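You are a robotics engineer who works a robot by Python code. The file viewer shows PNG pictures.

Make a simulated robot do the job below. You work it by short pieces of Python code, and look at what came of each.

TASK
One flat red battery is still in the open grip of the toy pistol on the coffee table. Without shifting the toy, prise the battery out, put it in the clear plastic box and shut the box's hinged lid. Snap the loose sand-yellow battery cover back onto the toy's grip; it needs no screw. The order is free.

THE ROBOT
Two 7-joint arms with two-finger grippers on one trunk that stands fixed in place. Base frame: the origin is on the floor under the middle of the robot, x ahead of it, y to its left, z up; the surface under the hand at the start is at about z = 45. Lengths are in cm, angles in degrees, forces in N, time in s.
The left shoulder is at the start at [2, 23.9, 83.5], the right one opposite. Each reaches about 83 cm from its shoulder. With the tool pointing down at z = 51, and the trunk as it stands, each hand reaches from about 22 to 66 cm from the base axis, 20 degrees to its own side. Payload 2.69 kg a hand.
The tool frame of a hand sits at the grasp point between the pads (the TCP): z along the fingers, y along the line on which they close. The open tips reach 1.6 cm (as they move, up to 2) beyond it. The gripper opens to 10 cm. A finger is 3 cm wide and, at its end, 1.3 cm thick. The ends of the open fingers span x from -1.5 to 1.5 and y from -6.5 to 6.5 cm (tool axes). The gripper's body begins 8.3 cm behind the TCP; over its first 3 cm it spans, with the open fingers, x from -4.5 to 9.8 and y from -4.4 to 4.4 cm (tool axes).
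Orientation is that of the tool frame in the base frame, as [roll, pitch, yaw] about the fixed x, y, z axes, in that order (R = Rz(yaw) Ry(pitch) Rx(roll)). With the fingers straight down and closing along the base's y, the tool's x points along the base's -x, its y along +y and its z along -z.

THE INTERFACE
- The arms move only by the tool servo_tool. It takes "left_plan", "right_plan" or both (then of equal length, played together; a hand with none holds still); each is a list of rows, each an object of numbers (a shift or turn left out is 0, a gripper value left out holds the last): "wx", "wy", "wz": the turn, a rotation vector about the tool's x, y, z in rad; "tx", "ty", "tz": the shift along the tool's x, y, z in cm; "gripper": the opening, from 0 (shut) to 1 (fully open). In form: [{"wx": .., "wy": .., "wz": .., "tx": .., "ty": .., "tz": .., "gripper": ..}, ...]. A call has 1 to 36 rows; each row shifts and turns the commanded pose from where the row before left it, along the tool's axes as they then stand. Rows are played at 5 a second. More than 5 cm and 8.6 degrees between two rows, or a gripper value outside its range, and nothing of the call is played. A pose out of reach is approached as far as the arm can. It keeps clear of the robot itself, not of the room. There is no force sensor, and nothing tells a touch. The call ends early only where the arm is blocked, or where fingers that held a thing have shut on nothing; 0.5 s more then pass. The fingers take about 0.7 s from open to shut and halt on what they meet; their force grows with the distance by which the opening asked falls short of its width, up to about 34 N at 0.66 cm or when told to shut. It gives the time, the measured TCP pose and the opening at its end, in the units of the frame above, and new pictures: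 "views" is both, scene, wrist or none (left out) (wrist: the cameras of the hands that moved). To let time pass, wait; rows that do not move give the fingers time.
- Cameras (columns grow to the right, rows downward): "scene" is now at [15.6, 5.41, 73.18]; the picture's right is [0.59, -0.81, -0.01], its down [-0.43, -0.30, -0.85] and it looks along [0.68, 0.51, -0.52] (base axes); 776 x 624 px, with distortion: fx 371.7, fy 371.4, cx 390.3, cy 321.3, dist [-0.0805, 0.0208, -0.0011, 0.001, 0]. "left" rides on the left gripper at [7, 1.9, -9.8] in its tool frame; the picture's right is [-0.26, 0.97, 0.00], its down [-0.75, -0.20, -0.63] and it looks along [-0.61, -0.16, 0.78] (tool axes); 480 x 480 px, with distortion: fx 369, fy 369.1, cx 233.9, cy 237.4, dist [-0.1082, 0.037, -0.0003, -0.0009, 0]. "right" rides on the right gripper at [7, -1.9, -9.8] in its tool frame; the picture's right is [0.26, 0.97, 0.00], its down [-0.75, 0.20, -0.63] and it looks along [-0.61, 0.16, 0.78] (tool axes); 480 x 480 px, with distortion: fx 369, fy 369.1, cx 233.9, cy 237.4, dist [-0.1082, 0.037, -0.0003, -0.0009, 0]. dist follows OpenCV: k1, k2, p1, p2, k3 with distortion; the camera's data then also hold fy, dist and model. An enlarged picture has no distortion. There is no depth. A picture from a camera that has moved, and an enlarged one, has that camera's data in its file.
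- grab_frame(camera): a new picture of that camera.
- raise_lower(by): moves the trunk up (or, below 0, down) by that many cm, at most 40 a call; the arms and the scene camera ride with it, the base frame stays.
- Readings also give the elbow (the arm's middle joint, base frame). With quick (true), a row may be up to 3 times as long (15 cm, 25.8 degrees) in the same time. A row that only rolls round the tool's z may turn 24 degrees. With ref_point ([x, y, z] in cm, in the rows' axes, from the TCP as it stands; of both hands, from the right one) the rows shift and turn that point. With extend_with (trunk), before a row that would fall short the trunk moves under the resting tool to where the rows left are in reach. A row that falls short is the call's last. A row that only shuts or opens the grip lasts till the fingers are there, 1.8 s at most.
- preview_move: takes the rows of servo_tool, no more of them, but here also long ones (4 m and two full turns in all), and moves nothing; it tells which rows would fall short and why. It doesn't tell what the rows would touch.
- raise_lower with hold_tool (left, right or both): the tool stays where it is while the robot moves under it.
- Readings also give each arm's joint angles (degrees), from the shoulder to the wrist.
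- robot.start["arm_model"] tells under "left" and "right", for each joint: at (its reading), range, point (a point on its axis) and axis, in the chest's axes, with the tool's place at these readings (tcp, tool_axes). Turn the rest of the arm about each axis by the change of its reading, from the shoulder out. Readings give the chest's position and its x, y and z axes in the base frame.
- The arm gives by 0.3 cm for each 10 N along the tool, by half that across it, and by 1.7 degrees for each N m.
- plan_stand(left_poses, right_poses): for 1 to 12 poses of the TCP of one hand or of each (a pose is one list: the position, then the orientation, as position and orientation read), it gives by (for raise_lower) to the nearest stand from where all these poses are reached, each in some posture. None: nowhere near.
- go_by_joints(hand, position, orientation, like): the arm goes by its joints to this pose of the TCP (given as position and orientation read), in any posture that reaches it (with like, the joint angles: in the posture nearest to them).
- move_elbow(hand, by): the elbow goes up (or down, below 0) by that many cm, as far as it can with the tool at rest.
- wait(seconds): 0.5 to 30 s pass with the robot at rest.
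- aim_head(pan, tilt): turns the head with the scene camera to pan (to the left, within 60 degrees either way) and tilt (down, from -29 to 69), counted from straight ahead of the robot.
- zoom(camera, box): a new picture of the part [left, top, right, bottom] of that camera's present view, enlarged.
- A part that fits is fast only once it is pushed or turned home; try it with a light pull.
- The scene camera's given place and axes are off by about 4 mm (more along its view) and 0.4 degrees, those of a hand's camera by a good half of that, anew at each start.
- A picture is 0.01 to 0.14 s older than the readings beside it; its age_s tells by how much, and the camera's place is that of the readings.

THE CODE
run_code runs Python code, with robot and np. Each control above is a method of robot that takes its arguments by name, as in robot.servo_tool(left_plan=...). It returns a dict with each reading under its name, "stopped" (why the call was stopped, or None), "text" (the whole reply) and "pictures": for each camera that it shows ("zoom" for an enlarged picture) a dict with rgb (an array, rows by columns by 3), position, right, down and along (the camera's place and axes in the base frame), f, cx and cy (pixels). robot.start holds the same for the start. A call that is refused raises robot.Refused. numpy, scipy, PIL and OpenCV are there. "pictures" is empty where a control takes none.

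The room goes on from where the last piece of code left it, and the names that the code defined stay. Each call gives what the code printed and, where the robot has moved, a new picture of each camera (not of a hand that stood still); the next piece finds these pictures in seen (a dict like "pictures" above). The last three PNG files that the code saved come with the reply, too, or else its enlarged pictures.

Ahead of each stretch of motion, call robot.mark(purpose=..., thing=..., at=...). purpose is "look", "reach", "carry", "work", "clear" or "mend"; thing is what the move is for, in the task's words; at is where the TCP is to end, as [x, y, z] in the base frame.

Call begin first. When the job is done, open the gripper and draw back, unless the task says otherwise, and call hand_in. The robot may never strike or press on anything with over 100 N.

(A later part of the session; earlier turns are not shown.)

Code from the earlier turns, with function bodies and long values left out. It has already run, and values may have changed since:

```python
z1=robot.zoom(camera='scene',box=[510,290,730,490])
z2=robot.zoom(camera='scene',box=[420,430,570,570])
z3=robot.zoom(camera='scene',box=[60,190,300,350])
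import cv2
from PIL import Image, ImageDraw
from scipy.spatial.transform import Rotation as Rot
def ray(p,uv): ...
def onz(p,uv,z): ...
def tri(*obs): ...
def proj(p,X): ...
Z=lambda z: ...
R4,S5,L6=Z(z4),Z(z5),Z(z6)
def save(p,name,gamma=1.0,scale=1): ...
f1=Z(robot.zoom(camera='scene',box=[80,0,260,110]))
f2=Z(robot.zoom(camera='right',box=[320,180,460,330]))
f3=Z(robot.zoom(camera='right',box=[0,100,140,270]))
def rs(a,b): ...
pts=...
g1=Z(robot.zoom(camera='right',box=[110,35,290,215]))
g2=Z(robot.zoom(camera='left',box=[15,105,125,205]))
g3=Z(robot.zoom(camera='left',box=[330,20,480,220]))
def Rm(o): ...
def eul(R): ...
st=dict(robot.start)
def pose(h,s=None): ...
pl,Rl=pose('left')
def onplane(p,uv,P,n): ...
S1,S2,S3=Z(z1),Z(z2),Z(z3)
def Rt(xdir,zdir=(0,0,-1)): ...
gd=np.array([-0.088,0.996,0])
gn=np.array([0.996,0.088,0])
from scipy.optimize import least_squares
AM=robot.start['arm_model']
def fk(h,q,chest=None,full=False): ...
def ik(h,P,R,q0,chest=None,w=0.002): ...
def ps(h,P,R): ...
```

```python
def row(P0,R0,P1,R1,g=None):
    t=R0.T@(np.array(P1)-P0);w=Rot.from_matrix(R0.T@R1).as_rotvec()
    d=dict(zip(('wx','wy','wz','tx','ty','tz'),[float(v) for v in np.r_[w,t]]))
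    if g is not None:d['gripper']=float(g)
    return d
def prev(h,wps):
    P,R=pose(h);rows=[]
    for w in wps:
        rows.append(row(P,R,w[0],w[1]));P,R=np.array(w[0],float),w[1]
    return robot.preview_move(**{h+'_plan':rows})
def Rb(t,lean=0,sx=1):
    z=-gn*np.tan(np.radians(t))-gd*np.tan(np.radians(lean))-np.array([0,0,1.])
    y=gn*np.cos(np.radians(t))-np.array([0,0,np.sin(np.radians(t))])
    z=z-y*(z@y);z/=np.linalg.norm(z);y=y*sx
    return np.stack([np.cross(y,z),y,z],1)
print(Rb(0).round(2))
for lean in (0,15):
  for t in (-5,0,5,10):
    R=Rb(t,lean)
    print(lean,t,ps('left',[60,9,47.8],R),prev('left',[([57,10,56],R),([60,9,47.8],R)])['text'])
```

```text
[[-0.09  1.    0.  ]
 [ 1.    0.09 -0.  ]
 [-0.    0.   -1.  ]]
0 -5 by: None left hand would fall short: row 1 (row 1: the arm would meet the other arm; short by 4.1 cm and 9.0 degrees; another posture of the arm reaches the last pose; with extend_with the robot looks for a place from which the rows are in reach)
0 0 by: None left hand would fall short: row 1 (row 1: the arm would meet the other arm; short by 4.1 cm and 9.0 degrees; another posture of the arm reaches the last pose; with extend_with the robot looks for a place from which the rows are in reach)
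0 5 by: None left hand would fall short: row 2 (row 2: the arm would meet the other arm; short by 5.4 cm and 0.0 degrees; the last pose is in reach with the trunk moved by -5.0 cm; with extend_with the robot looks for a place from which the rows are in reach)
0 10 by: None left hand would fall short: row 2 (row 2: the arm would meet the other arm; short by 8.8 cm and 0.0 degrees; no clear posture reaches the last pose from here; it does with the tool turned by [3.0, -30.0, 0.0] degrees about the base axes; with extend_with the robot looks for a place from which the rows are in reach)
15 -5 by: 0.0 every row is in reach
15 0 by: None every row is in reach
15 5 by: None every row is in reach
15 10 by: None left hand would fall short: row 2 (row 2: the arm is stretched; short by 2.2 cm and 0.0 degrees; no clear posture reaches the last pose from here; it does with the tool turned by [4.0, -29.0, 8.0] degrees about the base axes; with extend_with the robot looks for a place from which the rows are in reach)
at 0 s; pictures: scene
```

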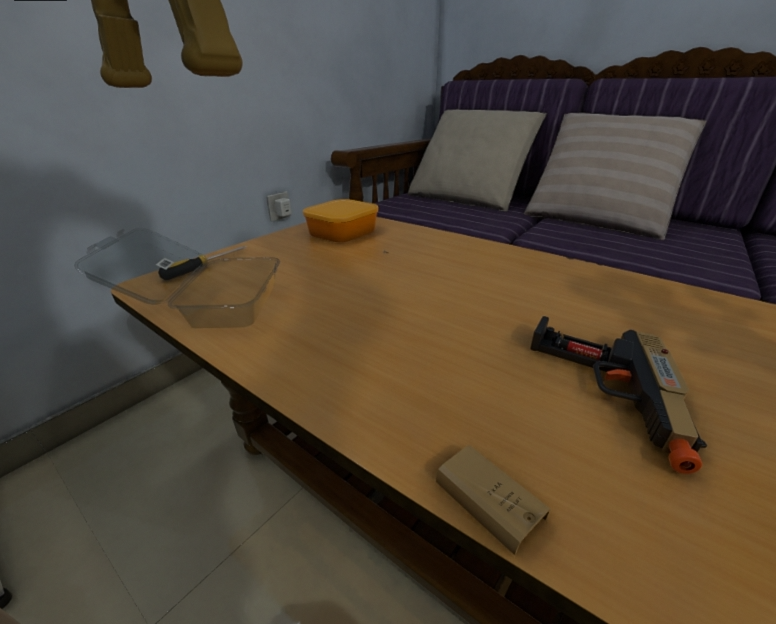

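```python
B1=Z(robot.zoom(camera='scene',box=[160,235,290,340]))
B2=Z(robot.zoom(camera='scene',box=[68,210,208,320]))
B3=Z(robot.zoom(camera='left',box=[380,25,480,215]))
def enh(p,name,scale=1.5,lo=1,hi=99.5,g=0.9):
    a=p['rgb'].astype(float);l,h=np.percentile(a,lo),np.percentile(a,hi)
    a=np.clip((a-l)/(h-l),0,1)**g*255
    im=Image.fromarray(a.astype(np.uint8));im=im.resize((int(im.width*scale),int(im.height*scale)),Image.LANCZOS);im.save(name);return im
enh(B1,'a.png');enh(B2,'b.png');enh(B3,'c.png',2)
```

```text
at 0 s; pictures: a.png, b.png, c.png
```

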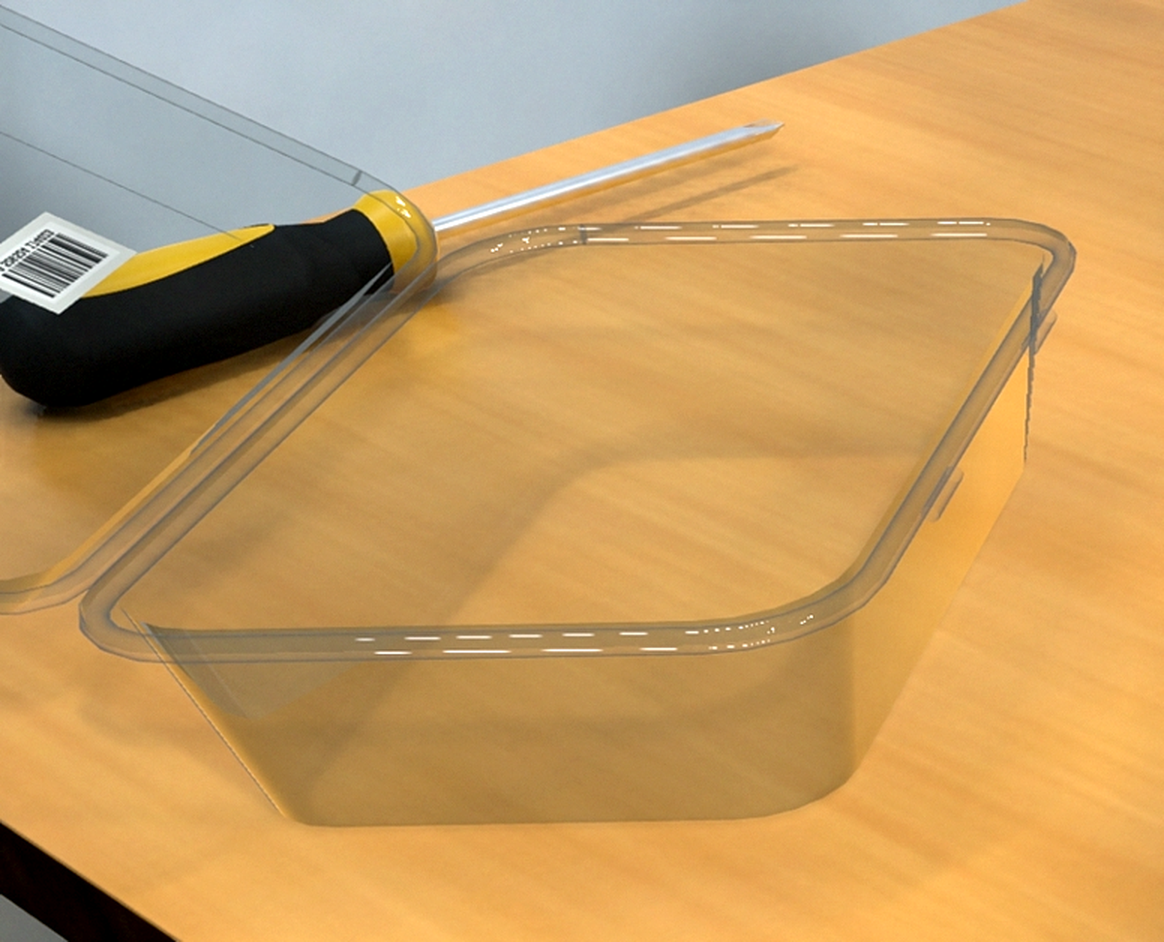

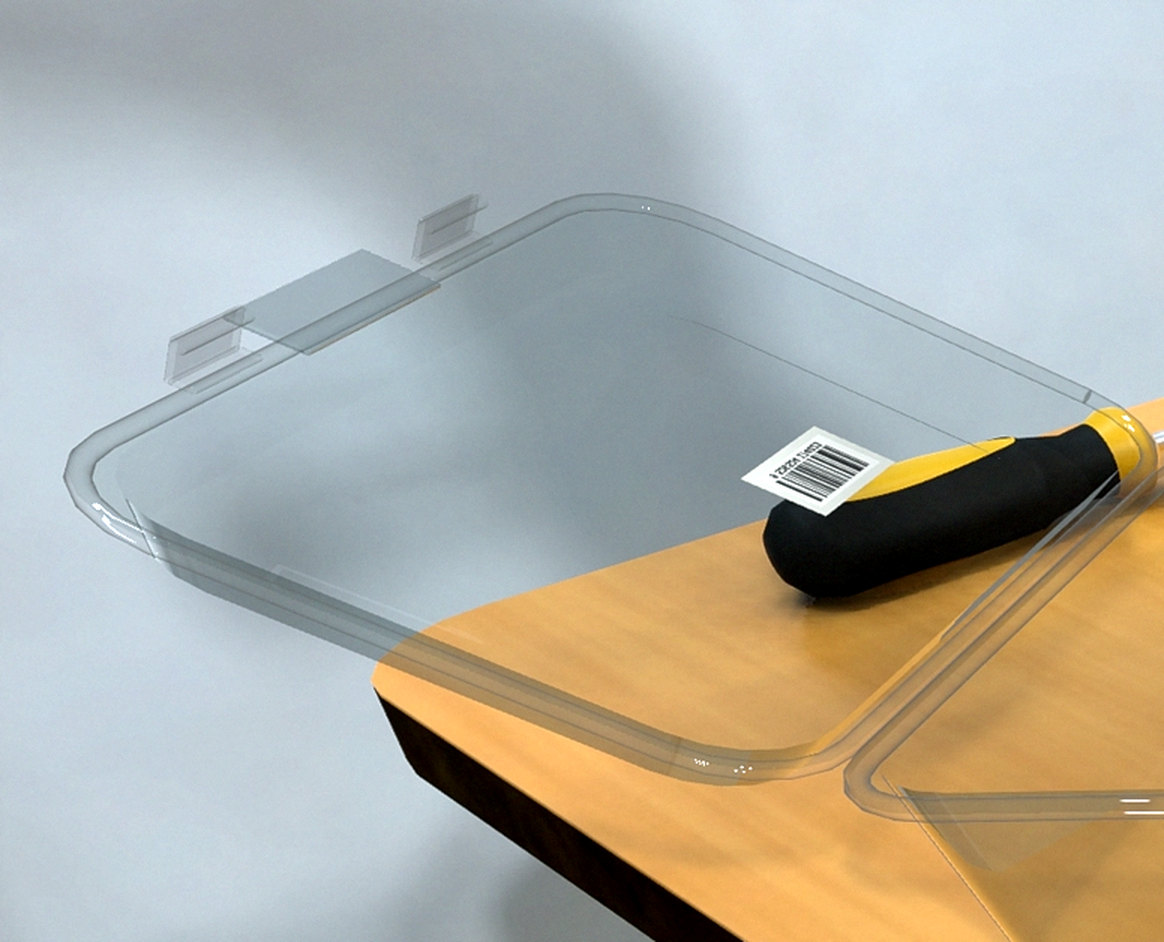

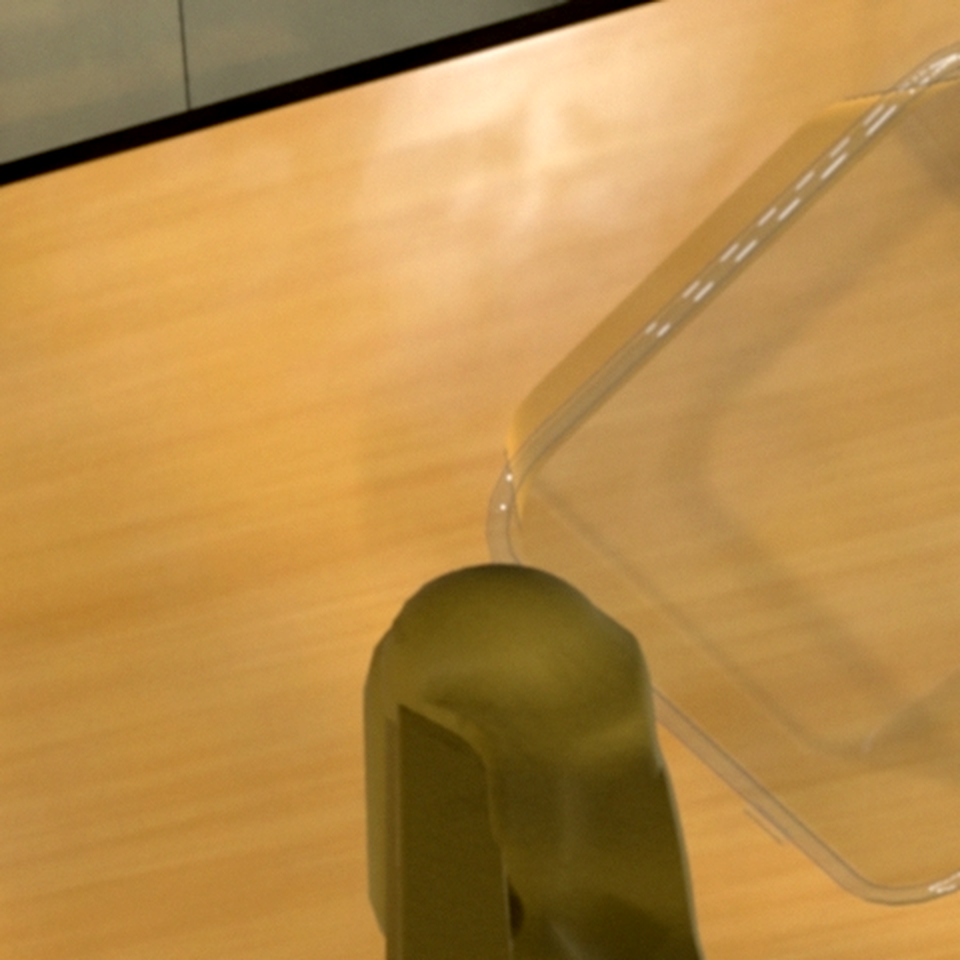

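```python
def topview(p,z,x0,x1,y0,y1,name,s=40,gamma=0.6,grid=1,O=(0,0),ex=(1,0)):
    # picture: up = +ex, left = +ey
    ex=np.array([ex[0],ex[1],0.]);ex/=np.linalg.norm(ex);ey=np.cross([0,0,1],ex)
    H=int((x1-x0)*s);W=int((y1-y0)*s)
    xs=x1-(np.arange(H)+.5)/s;ys=y1-(np.arange(W)+.5)/s
    X,Y=np.meshgrid(xs,ys,indexing='ij')
    Pw=np.array([O[0],O[1],z])+X.reshape(-1,1)*ex+Y.reshape(-1,1)*ey
    uv=proj(p,Pw).reshape(H,W,2).astype(np.float32)
    a=cv2.remap(p['rgb'],uv[...,0],uv[...,1],cv2.INTER_CUBIC)
    im=Image.fromarray((255*(a/255.)**gamma).astype(np.uint8)).convert('RGBA')
    ov=Image.new('RGBA',im.size);d=ImageDraw.Draw(ov)
    for x in np.arange(np.ceil(x0/grid)*grid,x1,grid):
        d.line([(0,(x1-x)*s),(W,(x1-x)*s)],fill=(0,255,255,70));d.text((2,(x1-x)*s),f'{x:g}',fill=(0,0,255,255))
    for y in np.arange(np.ceil(y0/grid)*grid,y1,grid):
        d.line([((y1-y)*s,0),((y1-y)*s,H)],fill=(0,255,255,70));d.text(((y1-y)*s+2,2),f'{y:g}',fill=(0,0,255,255))
    Image.alpha_composite(im,ov).convert('RGB').save(name)
print('slide front top corners',tri((g1,(157/2,224/2)),(S1,(626,455))),tri((g1,(243/2,218/2)),(S1,(552,447))))
print('label corners',tri((g1,(199/2,535/2)),(S1,(571,303))),tri((g1,(273/2,531/2)),(S1,(513,293))),tri((g1,(244/2,747/2)),(S1,(521,206))),tri((g1,(310/2,745/2)),(S1,(469,202))))
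topview(g1,47.7,40,66,-8,16,'a.png')
topview(g1,46.5,40,66,-8,16,'b.png')
```

```text
slide front top corners (array([49.32, -3.93, 47.32]), [0.13, 0.13]) (array([48.81, -2.24, 47.01]), [0.1, 0.1])
label corners (array([55.97, -2.33, 47.48]), [0.09, 0.09]) (array([55.41, -0.69, 47.49]), [0.06, 0.06]) (array([61.31, -0.61, 47.54]), [0.09, 0.09]) (array([61.  ,  0.97, 47.23]), [0.07, 0.07])
at 0 s; pictures: a.png, b.png
```

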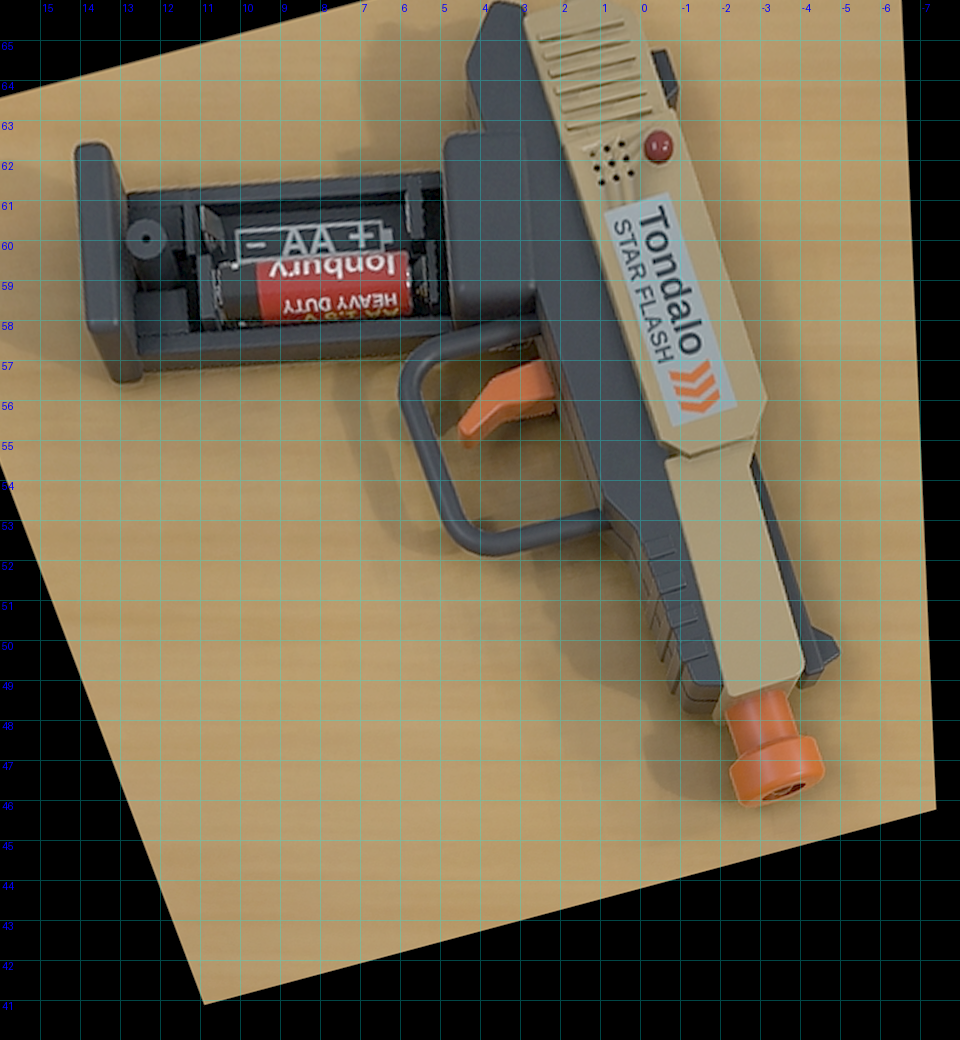

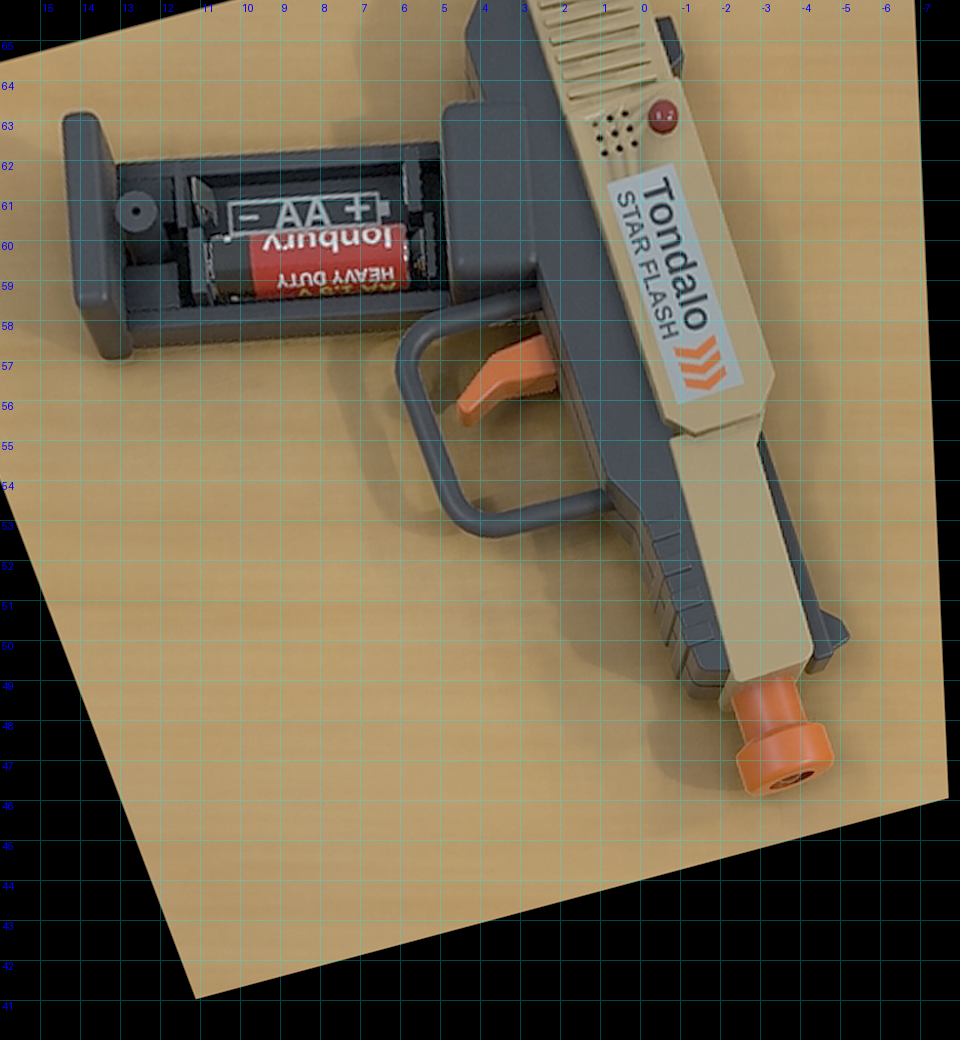

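```python
from scipy.spatial.transform import Slerp
from scipy.interpolate import PchipInterpolator, CubicSpline
def upd(r):
    for k,v in r.items():
        if k not in('pictures',): st[k]=v
    return r
cmd={h:pose(h) for h in('left','right')}
grip={'left':1.0,'right':1.0}
def sample(h,wps,n=None,v=3.5,w=6.5,smooth=True,ease=True):
    Ps=[cmd[h][0]]+[np.array(x[0],float) for x in wps];Rs=[cmd[h][1]]+[x[1] for x in wps]
    gs=[grip[h]]
    for x in wps: gs.append(x[2] if len(x)>2 and x[2] is not None else gs[-1])
    d=[max(np.linalg.norm(Ps[i+1]-Ps[i])/v,np.degrees(Rot.from_matrix(Rs[i].T@Rs[i+1]).magnitude())/w,1e-3) for i in range(len(wps))]
    T=np.r_[0,np.cumsum(d)]
    if n is None: return max(1,int(np.ceil(T[-1])))
    u=np.arange(1,n+1)/n
    if ease and n>3: u=0.65*u+0.35*(3*u*u-2*u**3)
    u=np.clip(u*T[-1],0,T[-1])
    Pi=PchipInterpolator(T,np.array(Ps))(u) if smooth and len(wps)>1 else np.stack([np.interp(u,T,np.array(Ps)[:,k]) for k in range(3)],1)
    Ri=Slerp(T,Rot.from_matrix(np.array(Rs)))(u).as_matrix()
    gi=np.interp(u,T,gs)
    rows=[];P,R=cmd[h];g=grip[h]
    for k in range(n):
        gg=None
        if abs(gi[k]-g)>1e-6 and (k==n-1 or (abs(gi[k]-g)>=0.035 and (abs(gs[-1]-gi[k])>=0.035 or abs(gs[-1]-gi[k])<1e-6))): gg=g=float(np.clip(gi[k],0,1))
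        rows.append(row(P,R,Pi[k],Ri[k],gg));P,R=Pi[k],Ri[k]
    return rows,(P,R),gs[-1]
def move(left=None,right=None,dry=False,views=None,n=None,**kw):
    W={h:w for h,w in(('left',left),('right',right)) if w}
    n=n or max(sample(h,w,**kw) for h,w in W.items())
    S={h:sample(h,w,n,**kw) for h,w in W.items()}
    a={h+'_plan':s[0] for h,s in S.items()}
    if dry:
        t=robot.preview_move(**a)['text'];print(n,'rows:',t);return t
    if views:a['views']=views
    r=upd(robot.servo_tool(**a))
    for h,s in S.items():
        cmd[h]=s[1];grip[h]=s[2]
        P,R=pose(h)
        print(h,'at',P,st[h+'_orientation'],'w',st[h+'_width'],'err',(P-cmd[h][0]).round(2),np.degrees(Rot.from_matrix(R@cmd[h][1].T).as_rotvec()).round(1),'q',st[h+'_joint angles'])
        if r['stopped']: cmd[h]=pose(h)
    print('t',r['time_s'],'stopped',r['stopped'],'chest',st['chest position'])
    return r
robot.mark(purpose='reach',thing='toy pistol and its battery',at=[59.8,8.9,47.8])
r=upd(robot.raise_lower(by=-5.5));print(r['text'])
cmd={h:pose(h) for h in('left','right')}
bd=np.array([np.cos(np.radians(18)),np.sin(np.radians(18)),0]);bn=np.array([-bd[1],bd[0],0]);UP=np.array([0,0,1.])
def Rr(a): return Rt(-bd,bd*np.sin(np.radians(a))-UP*np.cos(np.radians(a)))
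Pg=np.array([51.3,-2.5,47.4])
for a in(15,20,25):
    print(a,ps('right',Pg,Rr(a)))
    for t in (0,5,8):
        move(left=[([55,14,58],Rb(0),0.3),([60,8.9,47.8],Rb(t))],right=[(Pg-6*Rr(a)[:,2],Rr(a),0.6),(Pg,Rr(a))],dry=True)
```

```text
time_s: 1.4
left_position: [28.61, 32.04, 70.76]
left_orientation: [-179.9, -0.4, -179.9]
left_width: 10.01
left_joint angles: [171.7, -18.4, -29.9, 133.8, 26.7, -50.8, -46.3]
left_elbow: [9.0, 15.48, 107.94]
right_position: [42.76, 5.32, 74.61]
right_orientation: [-180.0, 0.0, 179.9]
right_width: 9.97
right_joint angles: [116.7, 2.9, 86.9, 77.8, 115.5, 93.8, -105.0]
right_elbow: [31.2, -22.39, 92.39]
trunk travel left (down, up): [-0.6, 68.4]
chest position: [1.35, -0.01, 78.06]
chest axes: [[0.9999, 0.0, -0.0172], [0.0, 1.0, 0.0], [0.0172, 0.0, 0.9999]]
head pan, tilt: [36.4, 30.7]
15 by: 0.0
17 rows: every row is in reach
17 rows: every row is in reach
17 rows: left hand would fall short: row 17 (row 17: the arm is stretched; short by 1.4 cm and 1.0 degrees; no clear posture reaches the last pose from here; it does with the tool turned by [-19.0, -23.0, 3.0] degrees about the base axes; with extend_with the robot looks for a place from which the rows are in reach)
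20 by: 0.0
17 rows: every row is in reach
17 rows: every row is in reach
17 rows: left hand would fall short: row 17 (row 17: the arm is stretched; short by 1.4 cm and 1.0 degrees; no clear posture reaches the last pose from here; it does with the tool turned by [-19.0, -23.0, 3.0] degrees about the base axes; with extend_with the robot looks for a place from which the rows are in reach)
25 by: 0.0
17 rows: every row is in reach
17 rows: every row is in reach
17 rows: left hand would fall short: row 17 (row 17: the arm is stretched; short by 1.4 cm and 1.0 degrees; no clear posture reaches the last pose from here; it does with the tool turned by [-19.0, -23.0, 3.0] degrees about the base axes; with extend_with the robot looks for a place from which the rows are in reach)
at 1 s; pictures: scene, right, left
```

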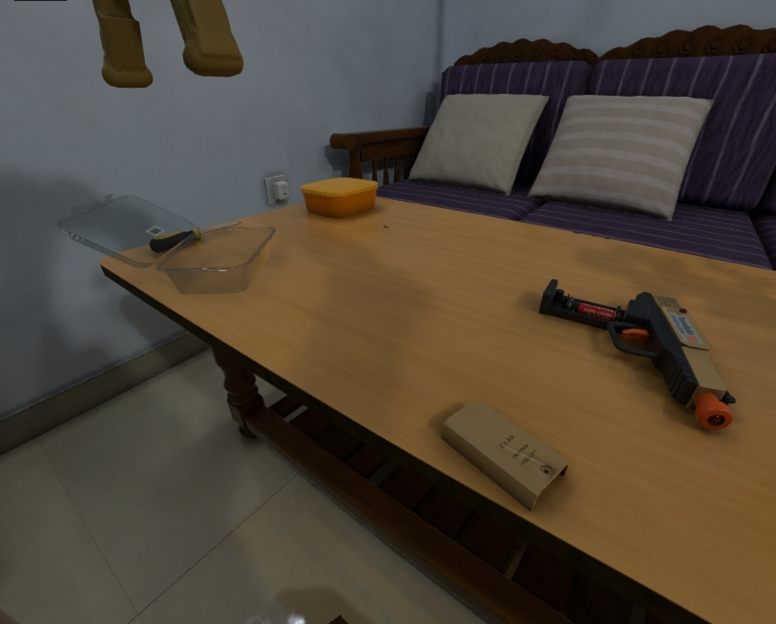

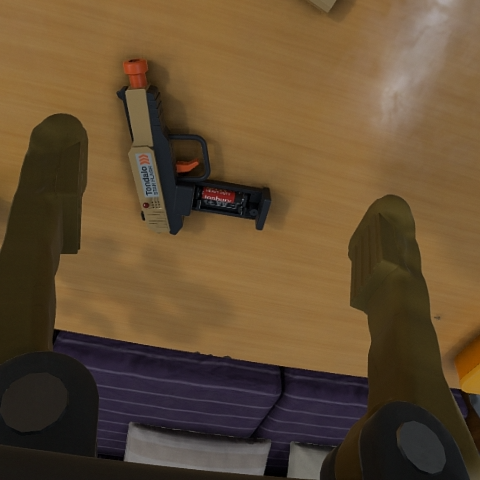

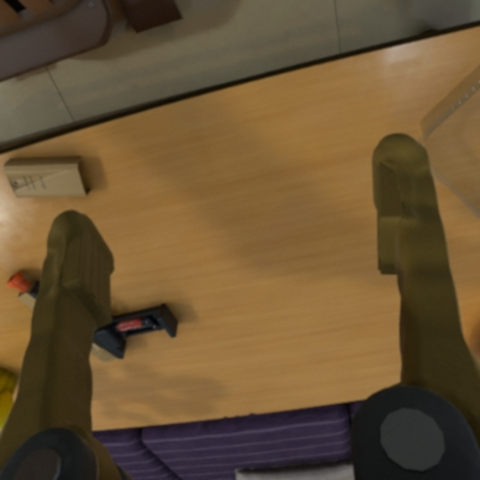

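```python
B4=Z(robot.zoom(camera='scene',box=[150,205,285,305]))
B5=Z(robot.zoom(camera='scene',box=[52,180,205,285]))
R7=Z(robot.zoom(camera='right',box=[185,160,275,245]))
S7=Z(robot.zoom(camera='scene',box=[532,265,652,355]))
C7=Z(robot.zoom(camera='scene',box=[430,390,580,515]))
LC7=Z(robot.zoom(camera='left',box=[0,130,100,225]))
L7=Z(robot.zoom(camera='left',box=[95,285,185,365]))
robot.mark(purpose='reach',thing='toy pistol (to steady it) and red battery',at=[59.8,8.9,53])
r=move(left=[([52,15,58.5],Rt([-0.45,0.9,0]),0.4),([60.0,9.0,52.5],Rb(3),0.24)],right=[(Pg-7*Rr(17)[:,2],Rr(17),0.6)],v=3.6,w=6.5)
```

```text
left at [59.82  8.82 52.55] [-176.7, -0.1, 95.0] w 2.4 err [-0.18 -0.18  0.05] [ 0.1  0.3 -0. ] q [107.7, -14.9, 1.5, 43.6, 4.3, -65.8, -72.2]
right at [49.29 -3.02 54.13] [179.8, 16.9, -162.2] w 6.01 err [-0.06  0.11  0.04] [ 0.2  0.2 -0.1] q [101.2, 19.5, 70.0, 99.5, 81.0, 64.3, -114.6]
t 5.7 stopped None chest [1.37, -0.01, 78.06]
at 6 s; pictures: scene, right, left, 074_zoom.png, 075_zoom.png, 076_zoom.png
```

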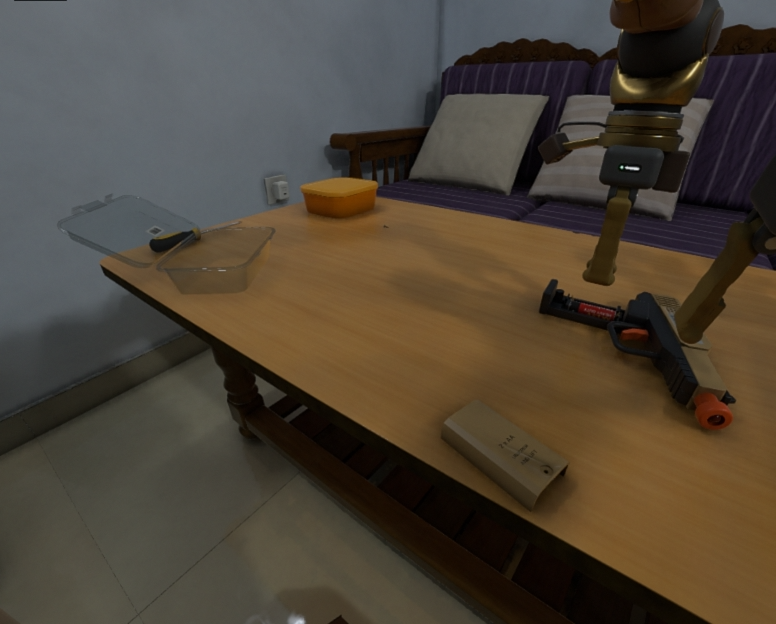

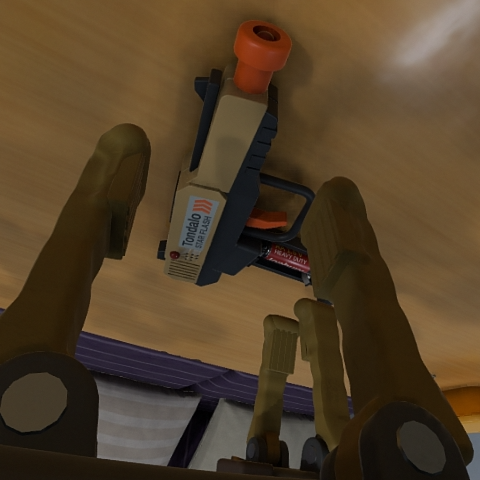

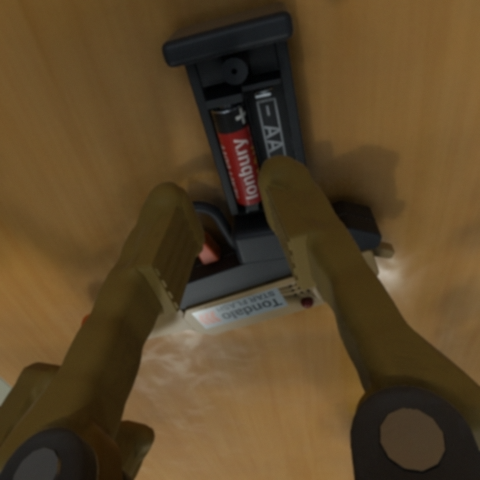

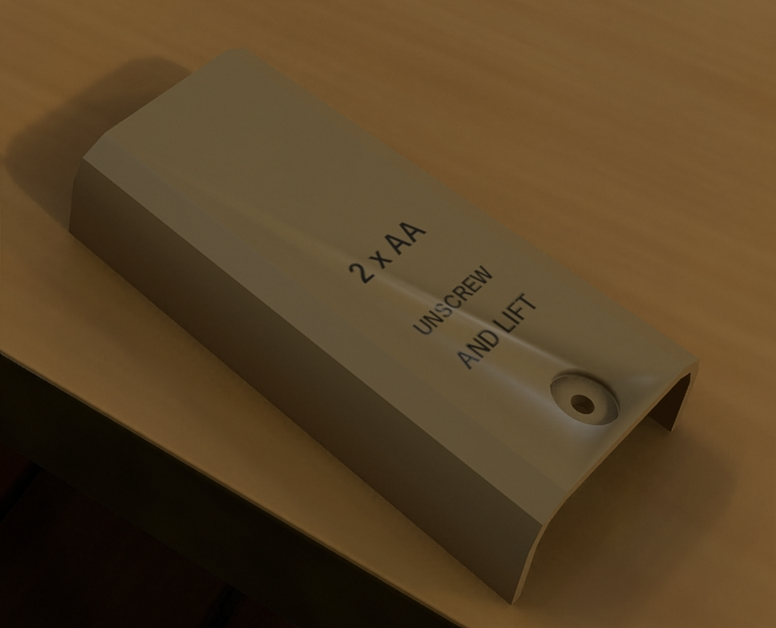

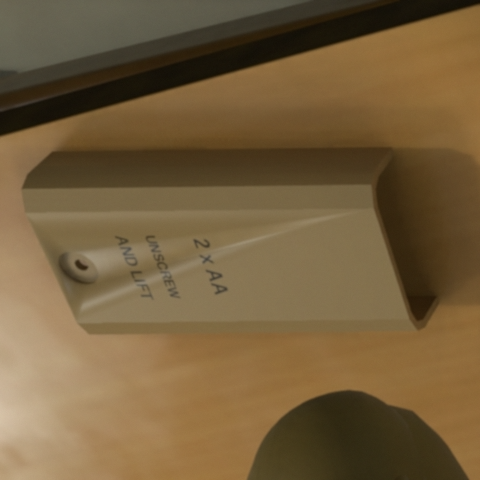

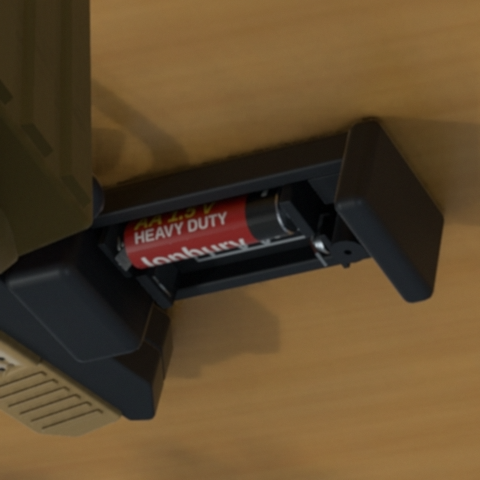

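```python
H1=dict(seen);stH1=dict(st)
L8=Z(robot.zoom(camera='left',box=[130,5,370,245]))
R8=Z(robot.zoom(camera='right',box=[90,15,380,305]))
L9=Z(robot.zoom(camera='left',box=[130,140,340,350]))
save(L8,'a.png',0.55,2);save(R8,'b.png',0.55,2);save(L9,'c.png',0.55,2)
```

```text
at 6 s; pictures: a.png, b.png, c.png
```

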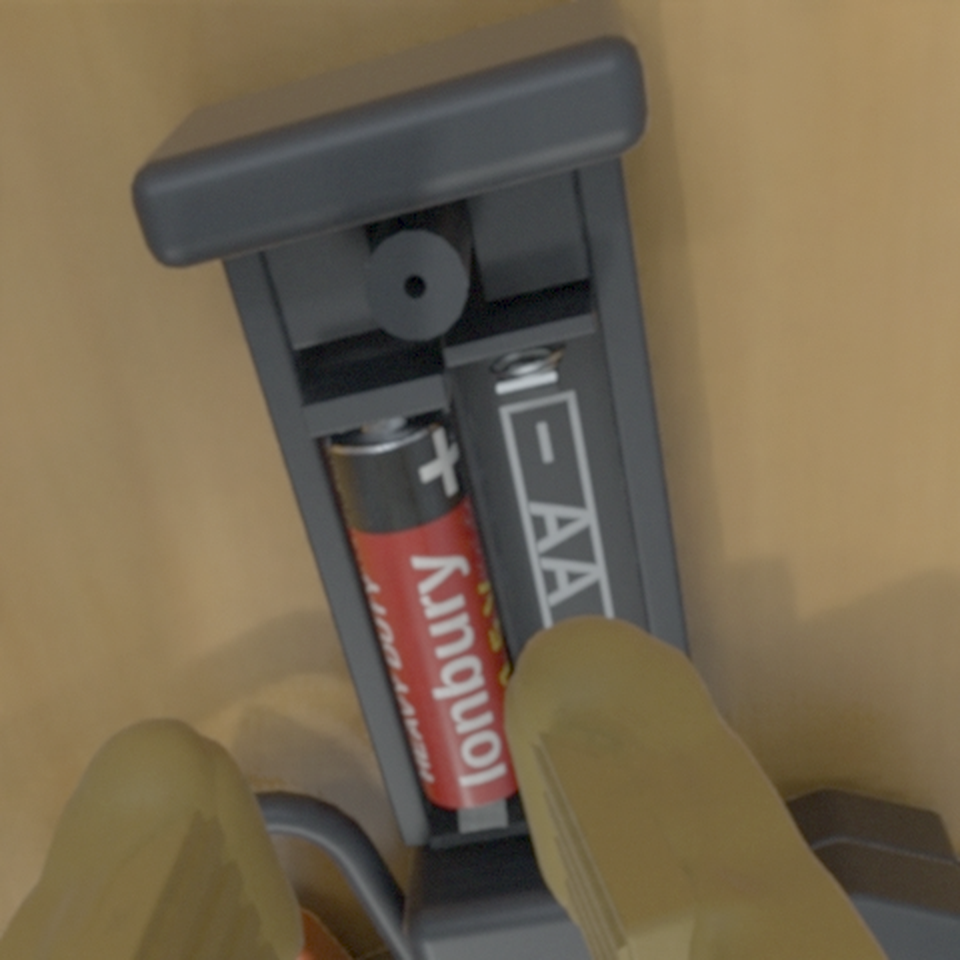

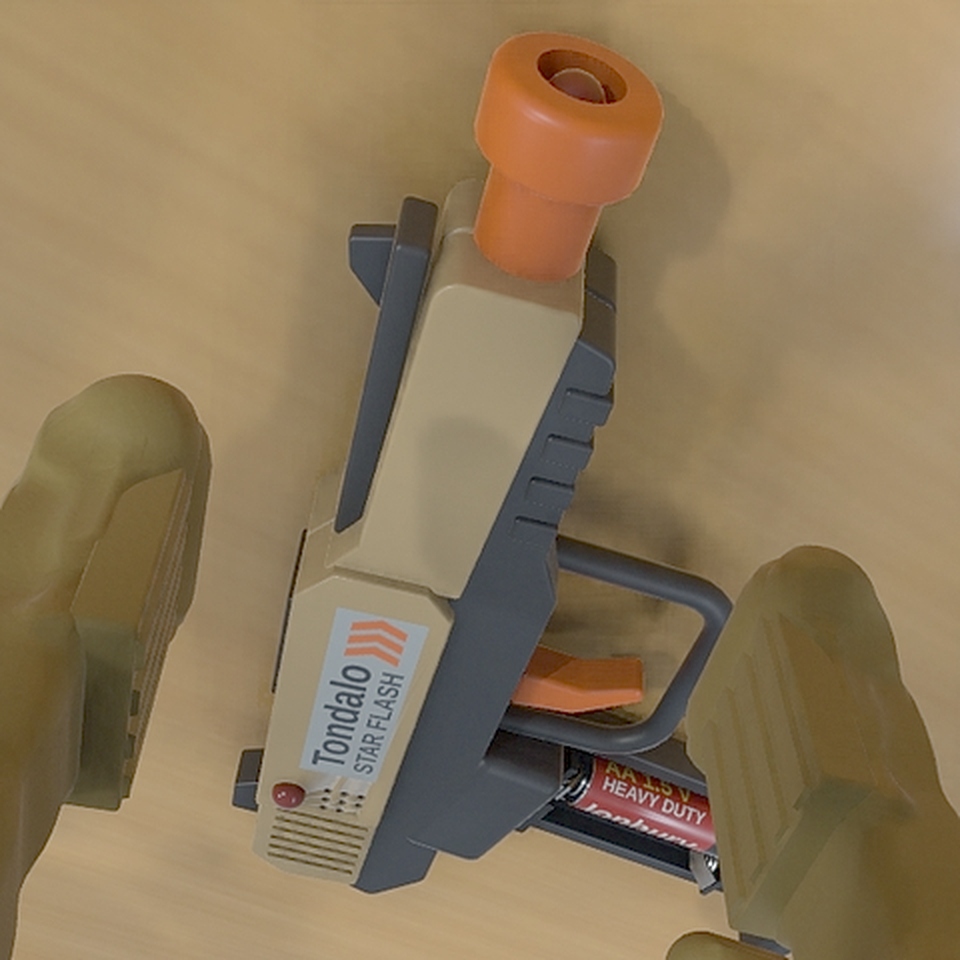

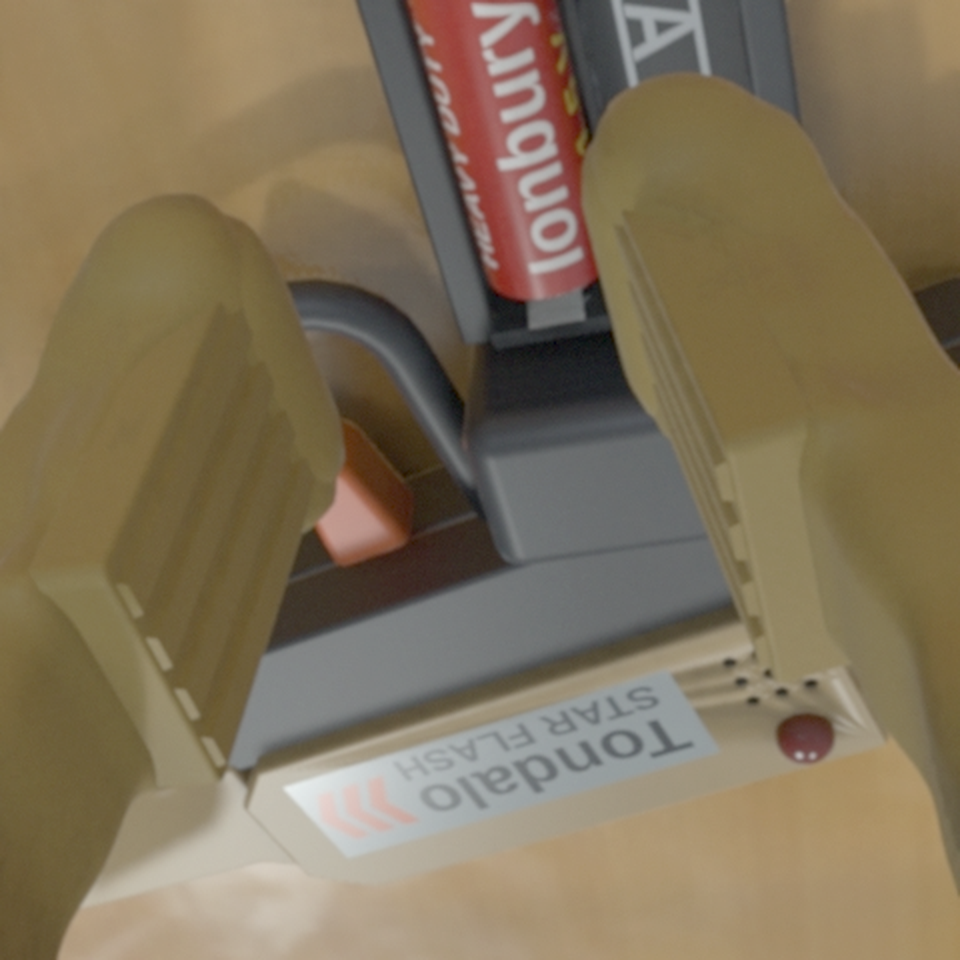

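```python
h2=lambda u,v:(u/2-.25,v/2-.25)
lab_g1=[(199,535),(273,531),(244,747),(310,745)]
lab_R8=[(337,608),(429,625),(302,767),(378,785)]
lab_L9=[(348,857),(284,787),(719,751),(670,673)]
for a,b,c in zip(lab_g1,lab_R8,lab_L9):
    print('R-R',tri((g1,h2(*a)),(R8,h2(*b))),'R-L',tri((R8,h2(*b)),(L9,h2(*c))),'g1-L',tri((g1,h2(*a)),(L9,h2(*c))))
print('post L-L',tri((L8,h2(415,287)),(L6,(322,233))),'L-R',tri((L8,h2(415,287)),(R4,(355,285))),'L-S',tri((L8,h2(415,287)),(S5,(175,200))))
print('minus L-R',tri((L8,h2(545,442)),(R4,h2(502,511))))
print('rect far corner L-R',tri((L8,h2(572,393)),(R4,h2(534,544))))
print('l of lonbury',tri((L8,h2(482,780)),(R4,h2(245,420))))
print('muzzle',tri((g1,h2(192,78)),(R8,h2(582,77))))
print('sight',tri((g1,h2(108,236)),(R8,h2(351,240))))
print('rail front',tri((g1,h2(133,222)),(R8,h2(397,249))))
pl,Rl=pose('left');pr,Rr_=pose('right')
def toolpt(p,uv,P,R,x): return (R.T@(onplane(p,uv,P+R@[x,0,0],R[:,0])-P)).round(2)
print('left 2.4')
for k,uv,x in [('-y pad top',(108,572),1.1),('-y pad bot',(222,303),1.1),('-y pad top far',(226,775),-1.1),('+y pad top',(727,452),1.1),('+y pad bot',(622,212),1.1),('+y pad top far',(775,675),-1.1)]:
    print(k,toolpt(L9,h2(*uv),pl,Rl,x))
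print('right 6')
for k,uv,x in [('-y pad top',(130,627),1.1),('-y pad bot',(182,470),1.1),('-y top far',(120,808),-1.1),('+y pad top',(826,778),1.1),('+y pad bot',(781,612),1.1),('+y far',(742,932),-1.1)]:
    print(k,toolpt(R8,h2(*uv),pr,Rr_,x))
R9=Z(robot.zoom(camera='right',box=[245,280,365,400]))
S9=Z(robot.zoom(camera='scene',box=[530,230,660,335]))
save(R9,'a.png',0.55,2);save(S9,'b.png',0.55,1.5)
```

```text
R-R (array([55.55, -2.31, 48.3 ]), [0.01, 0.01]) R-L (array([55.78, -2.33, 48.24]), [0.15, 0.15]) g1-L (array([55.75, -2.42, 48.19]), [0.15, 0.15])
R-R (array([55.08, -0.69, 48.17]), [0.0, 0.0]) R-L (array([55.23, -0.78, 48.21]), [0.16, 0.16]) g1-L (array([55.22, -0.79, 48.2 ]), [0.17, 0.17])
R-R (array([60.81, -0.59, 48.24]), [0.06, 0.06]) R-L (array([61.06, -0.59, 48.22]), [0.19, 0.19]) g1-L (array([61.05, -0.72, 48.18]), [0.15, 0.15])
R-R (array([60.27,  0.99, 48.34]), [0.06, 0.06]) R-L (array([60.57,  1.02, 48.28]), [0.2, 0.2]) g1-L (array([60.57,  0.86, 48.2 ]), [0.16, 0.16])
post L-L (array([60.32, 12.46, 48.12]), [0.06, 0.06]) L-R (array([60.19, 12.33, 47.5 ]), [0.09, 0.09]) L-S (array([60.16, 12.43, 47.3 ]), [0.24, 0.24])
minus L-R (array([61.21,  9.85, 45.51]), [0.11, 0.11])
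rect far corner L-R (array([61.58, 10.38, 45.51]), [0.11, 0.11])
l of lonbury (array([59.92,  6.21, 47.06]), [0.14, 0.14])
muzzle (array([46.4 , -3.72, 46.92]), [0.02, 0.02])
sight (array([49.88, -5.1 , 47.07]), [0.01, 0.01])
rail front (array([49.38, -4.57, 47.41]), [0.03, 0.03])
left 2.4
-y pad top [ 1.1  -1.85 -2.71]
-y pad bot [ 1.1  -1.47 -0.04]
-y pad top far [-1.1  -1.96 -2.45]
+y pad top [ 1.1   1.83 -2.76]
+y pad bot [ 1.1   1.43 -0.05]
+y pad top far [-1.1   1.81 -2.44]
right 6
-y pad top [ 1.1  -3.14 -1.73]
-y pad bot [ 1.1  -3.27  1.16]
-y top far [-1.1  -3.09 -1.66]
+y pad top [ 1.1   3.28 -1.76]
+y pad bot [1.1  3.46 1.17]
+y far [-1.1   3.38 -1.75]
at 6 s; pictures: a.png, b.png
```

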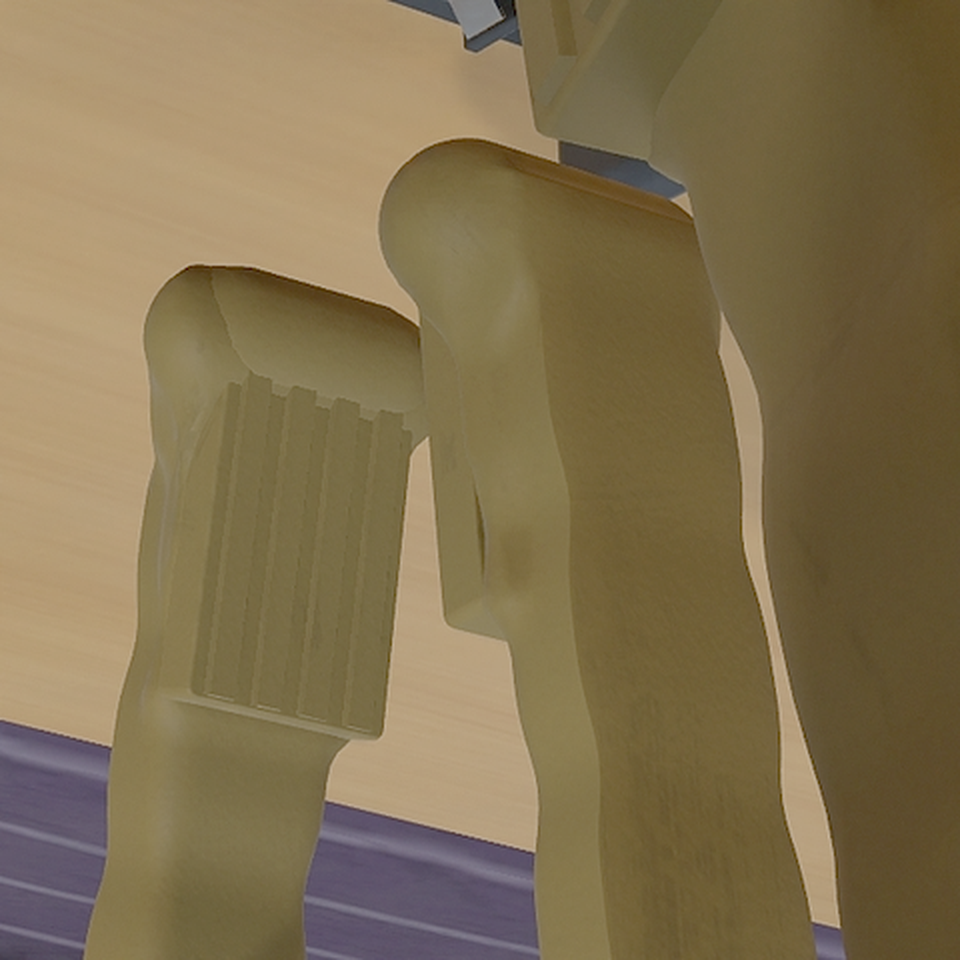

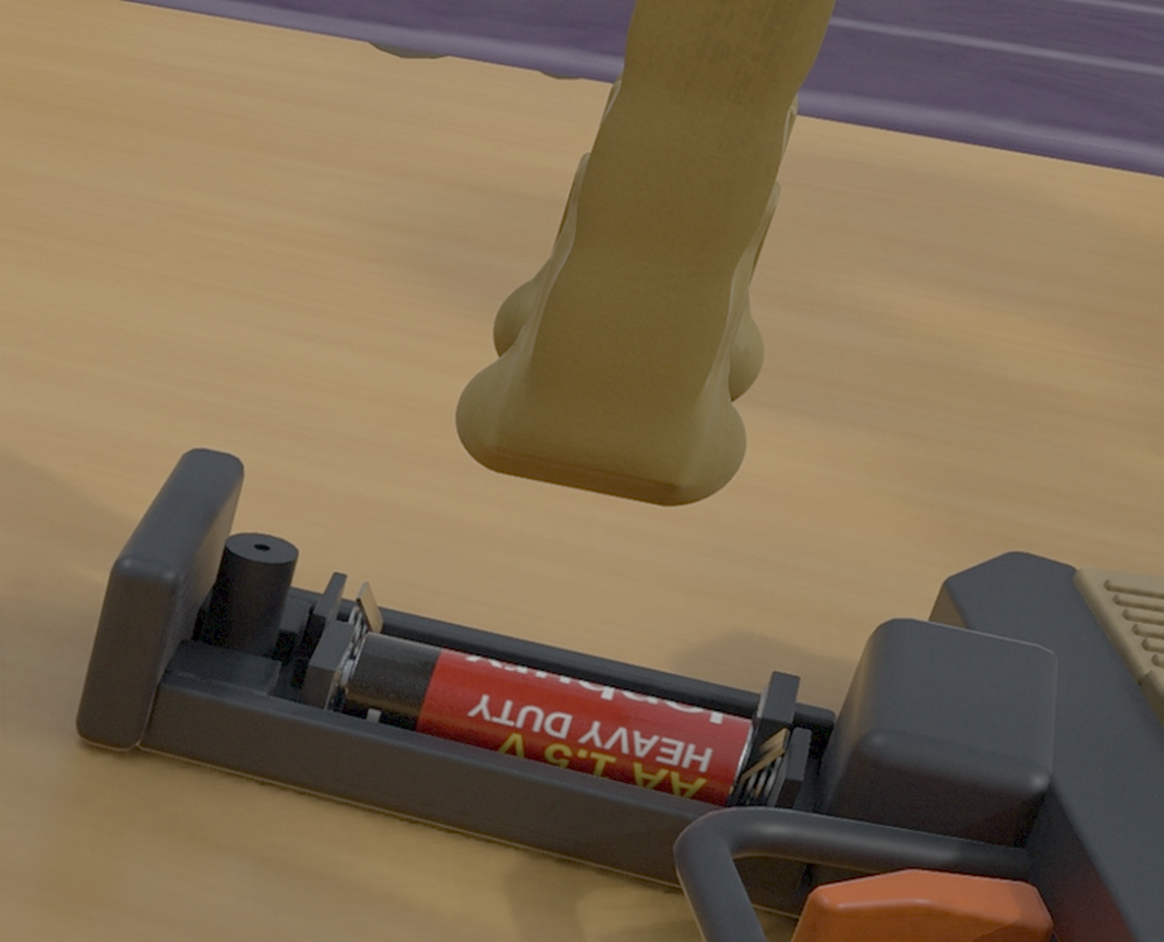

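```python
p0l,R0l=pose('left',robot.start);p0r,R0r=pose('right',robot.start)
print('left start pad bot',toolpt(g3,h2(428,694),p0l,R0l,1.1),'top',toolpt(g3,h2(432,945),p0l,R0l,1.1))
print('right start',toolpt(f2,(315/1.6,170/1.6),p0r,R0r,1.1),toolpt(f2,(330/1.6,405/1.6),p0r,R0r,1.1),toolpt(f2,(170/1.6,635/1.6),p0r,R0r,-1.1),toolpt(f3,(442/1.6,200/1.6),p0r,R0r,1.1),toolpt(f3,(432/1.6,430/1.6),p0r,R0r,1.1),toolpt(f3,(432/1.6,692/1.6),p0r,R0r,-1.1))
for nm,p,(P,R) in(('l0',robot.start['pictures']['left'],(p0l,R0l)),('l1',H1['left'],(pl,Rl)),('L9',L9,(pl,Rl)),('r0',robot.start['pictures']['right'],(p0r,R0r)),('r1',H1['right'],(pr,Rr_))):
    print(nm,(R.T@(p['position']-P)).round(2),(R.T@p['along']).round(3),p['f'],p['cx'],p['cy'])
for x in(1.2,1.5,2,2.5):
    print(x,toolpt(H1['right'],(34,402),pr,Rr_,x),toolpt(H1['right'],(420,447),pr,Rr_,x),toolpt(H1['left'],(412,439),pl,Rl,x))
# left fingers as the right camera sees them
for k,a,b in [('+y pad top far',(775,675),(195,694)),('-y pad top far',(226,775),(445,620))]:
    X,e=tri((L9,h2(*a)),(R9,h2(*b)));print(k,(Rl.T@(X-pl)).round(2),e)
for k,uv,y in[('padtop',(195,694),1.75),('padtop2',(381,738),1.75),('padbot',(231,383),1.35),('padbot2',(411,433),1.35),('tip',(215,266),1.9),('tip',(390,308),1.9)]:
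    X=onplane(R9,h2(*uv),pl+Rl@[0,y,0],Rl[:,1]);print(k,(Rl.T@(X-pl)).round(2))
save(H1['left'],'a.png',0.6,2)
```

```text
left start pad bot [ 1.1   4.66 -0.32] top [ 1.1   3.93 -2.78]
right start [1.1  5.22 1.15] [ 1.1   4.36 -1.63] [-1.1   4.4  -1.62] [ 1.1  -5.37  1.2 ] [ 1.1  -4.54 -1.59] [-1.1  -4.55 -1.57]
l0 [ 6.91  1.86 -9.79] [-0.61  -0.163  0.776] 369.0 233.9 237.4
l1 [ 7.04  1.99 -9.82] [-0.608 -0.164  0.777] 369.0 233.9 237.4
L9 [ 7.04  1.99 -9.82] [-0.608 -0.164  0.777] 827.7 237.1 222.1
r0 [ 7.12 -1.88 -9.72] [-0.609  0.162  0.777] 369.0 233.9 237.4
r1 [ 7.12 -1.69 -9.97] [-0.609  0.16   0.777] 369.0 233.9 237.4
1.2 [ 1.2  -3.27 -7.39] [ 1.2   3.44 -7.4 ] [ 1.2   3.05 -7.76]
1.5 [ 1.5  -3.19 -7.52] [ 1.5   3.18 -7.53] [ 1.5   2.99 -7.86]
2 [ 2.   -3.05 -7.74] [ 2.    2.74 -7.75] [ 2.    2.9  -8.04]
2.5 [ 2.5  -2.92 -7.96] [ 2.5   2.31 -7.96] [ 2.5   2.81 -8.22]
+y pad top far [-1.13  1.72 -2.21] [0.16, 0.16]
-y pad top far [-1.23 -2.16 -2.18] [0.15, 0.15]
padtop [-0.98  1.75 -2.09]
padtop2 [ 1.04  1.75 -2.1 ]
padbot [-0.99  1.35  0.69]
padbot2 [1.06 1.35 0.68]
tip [-0.9   1.9   2.03]
tip [1.17 1.9  2.11]
at 6 s; pictures: a.png
```

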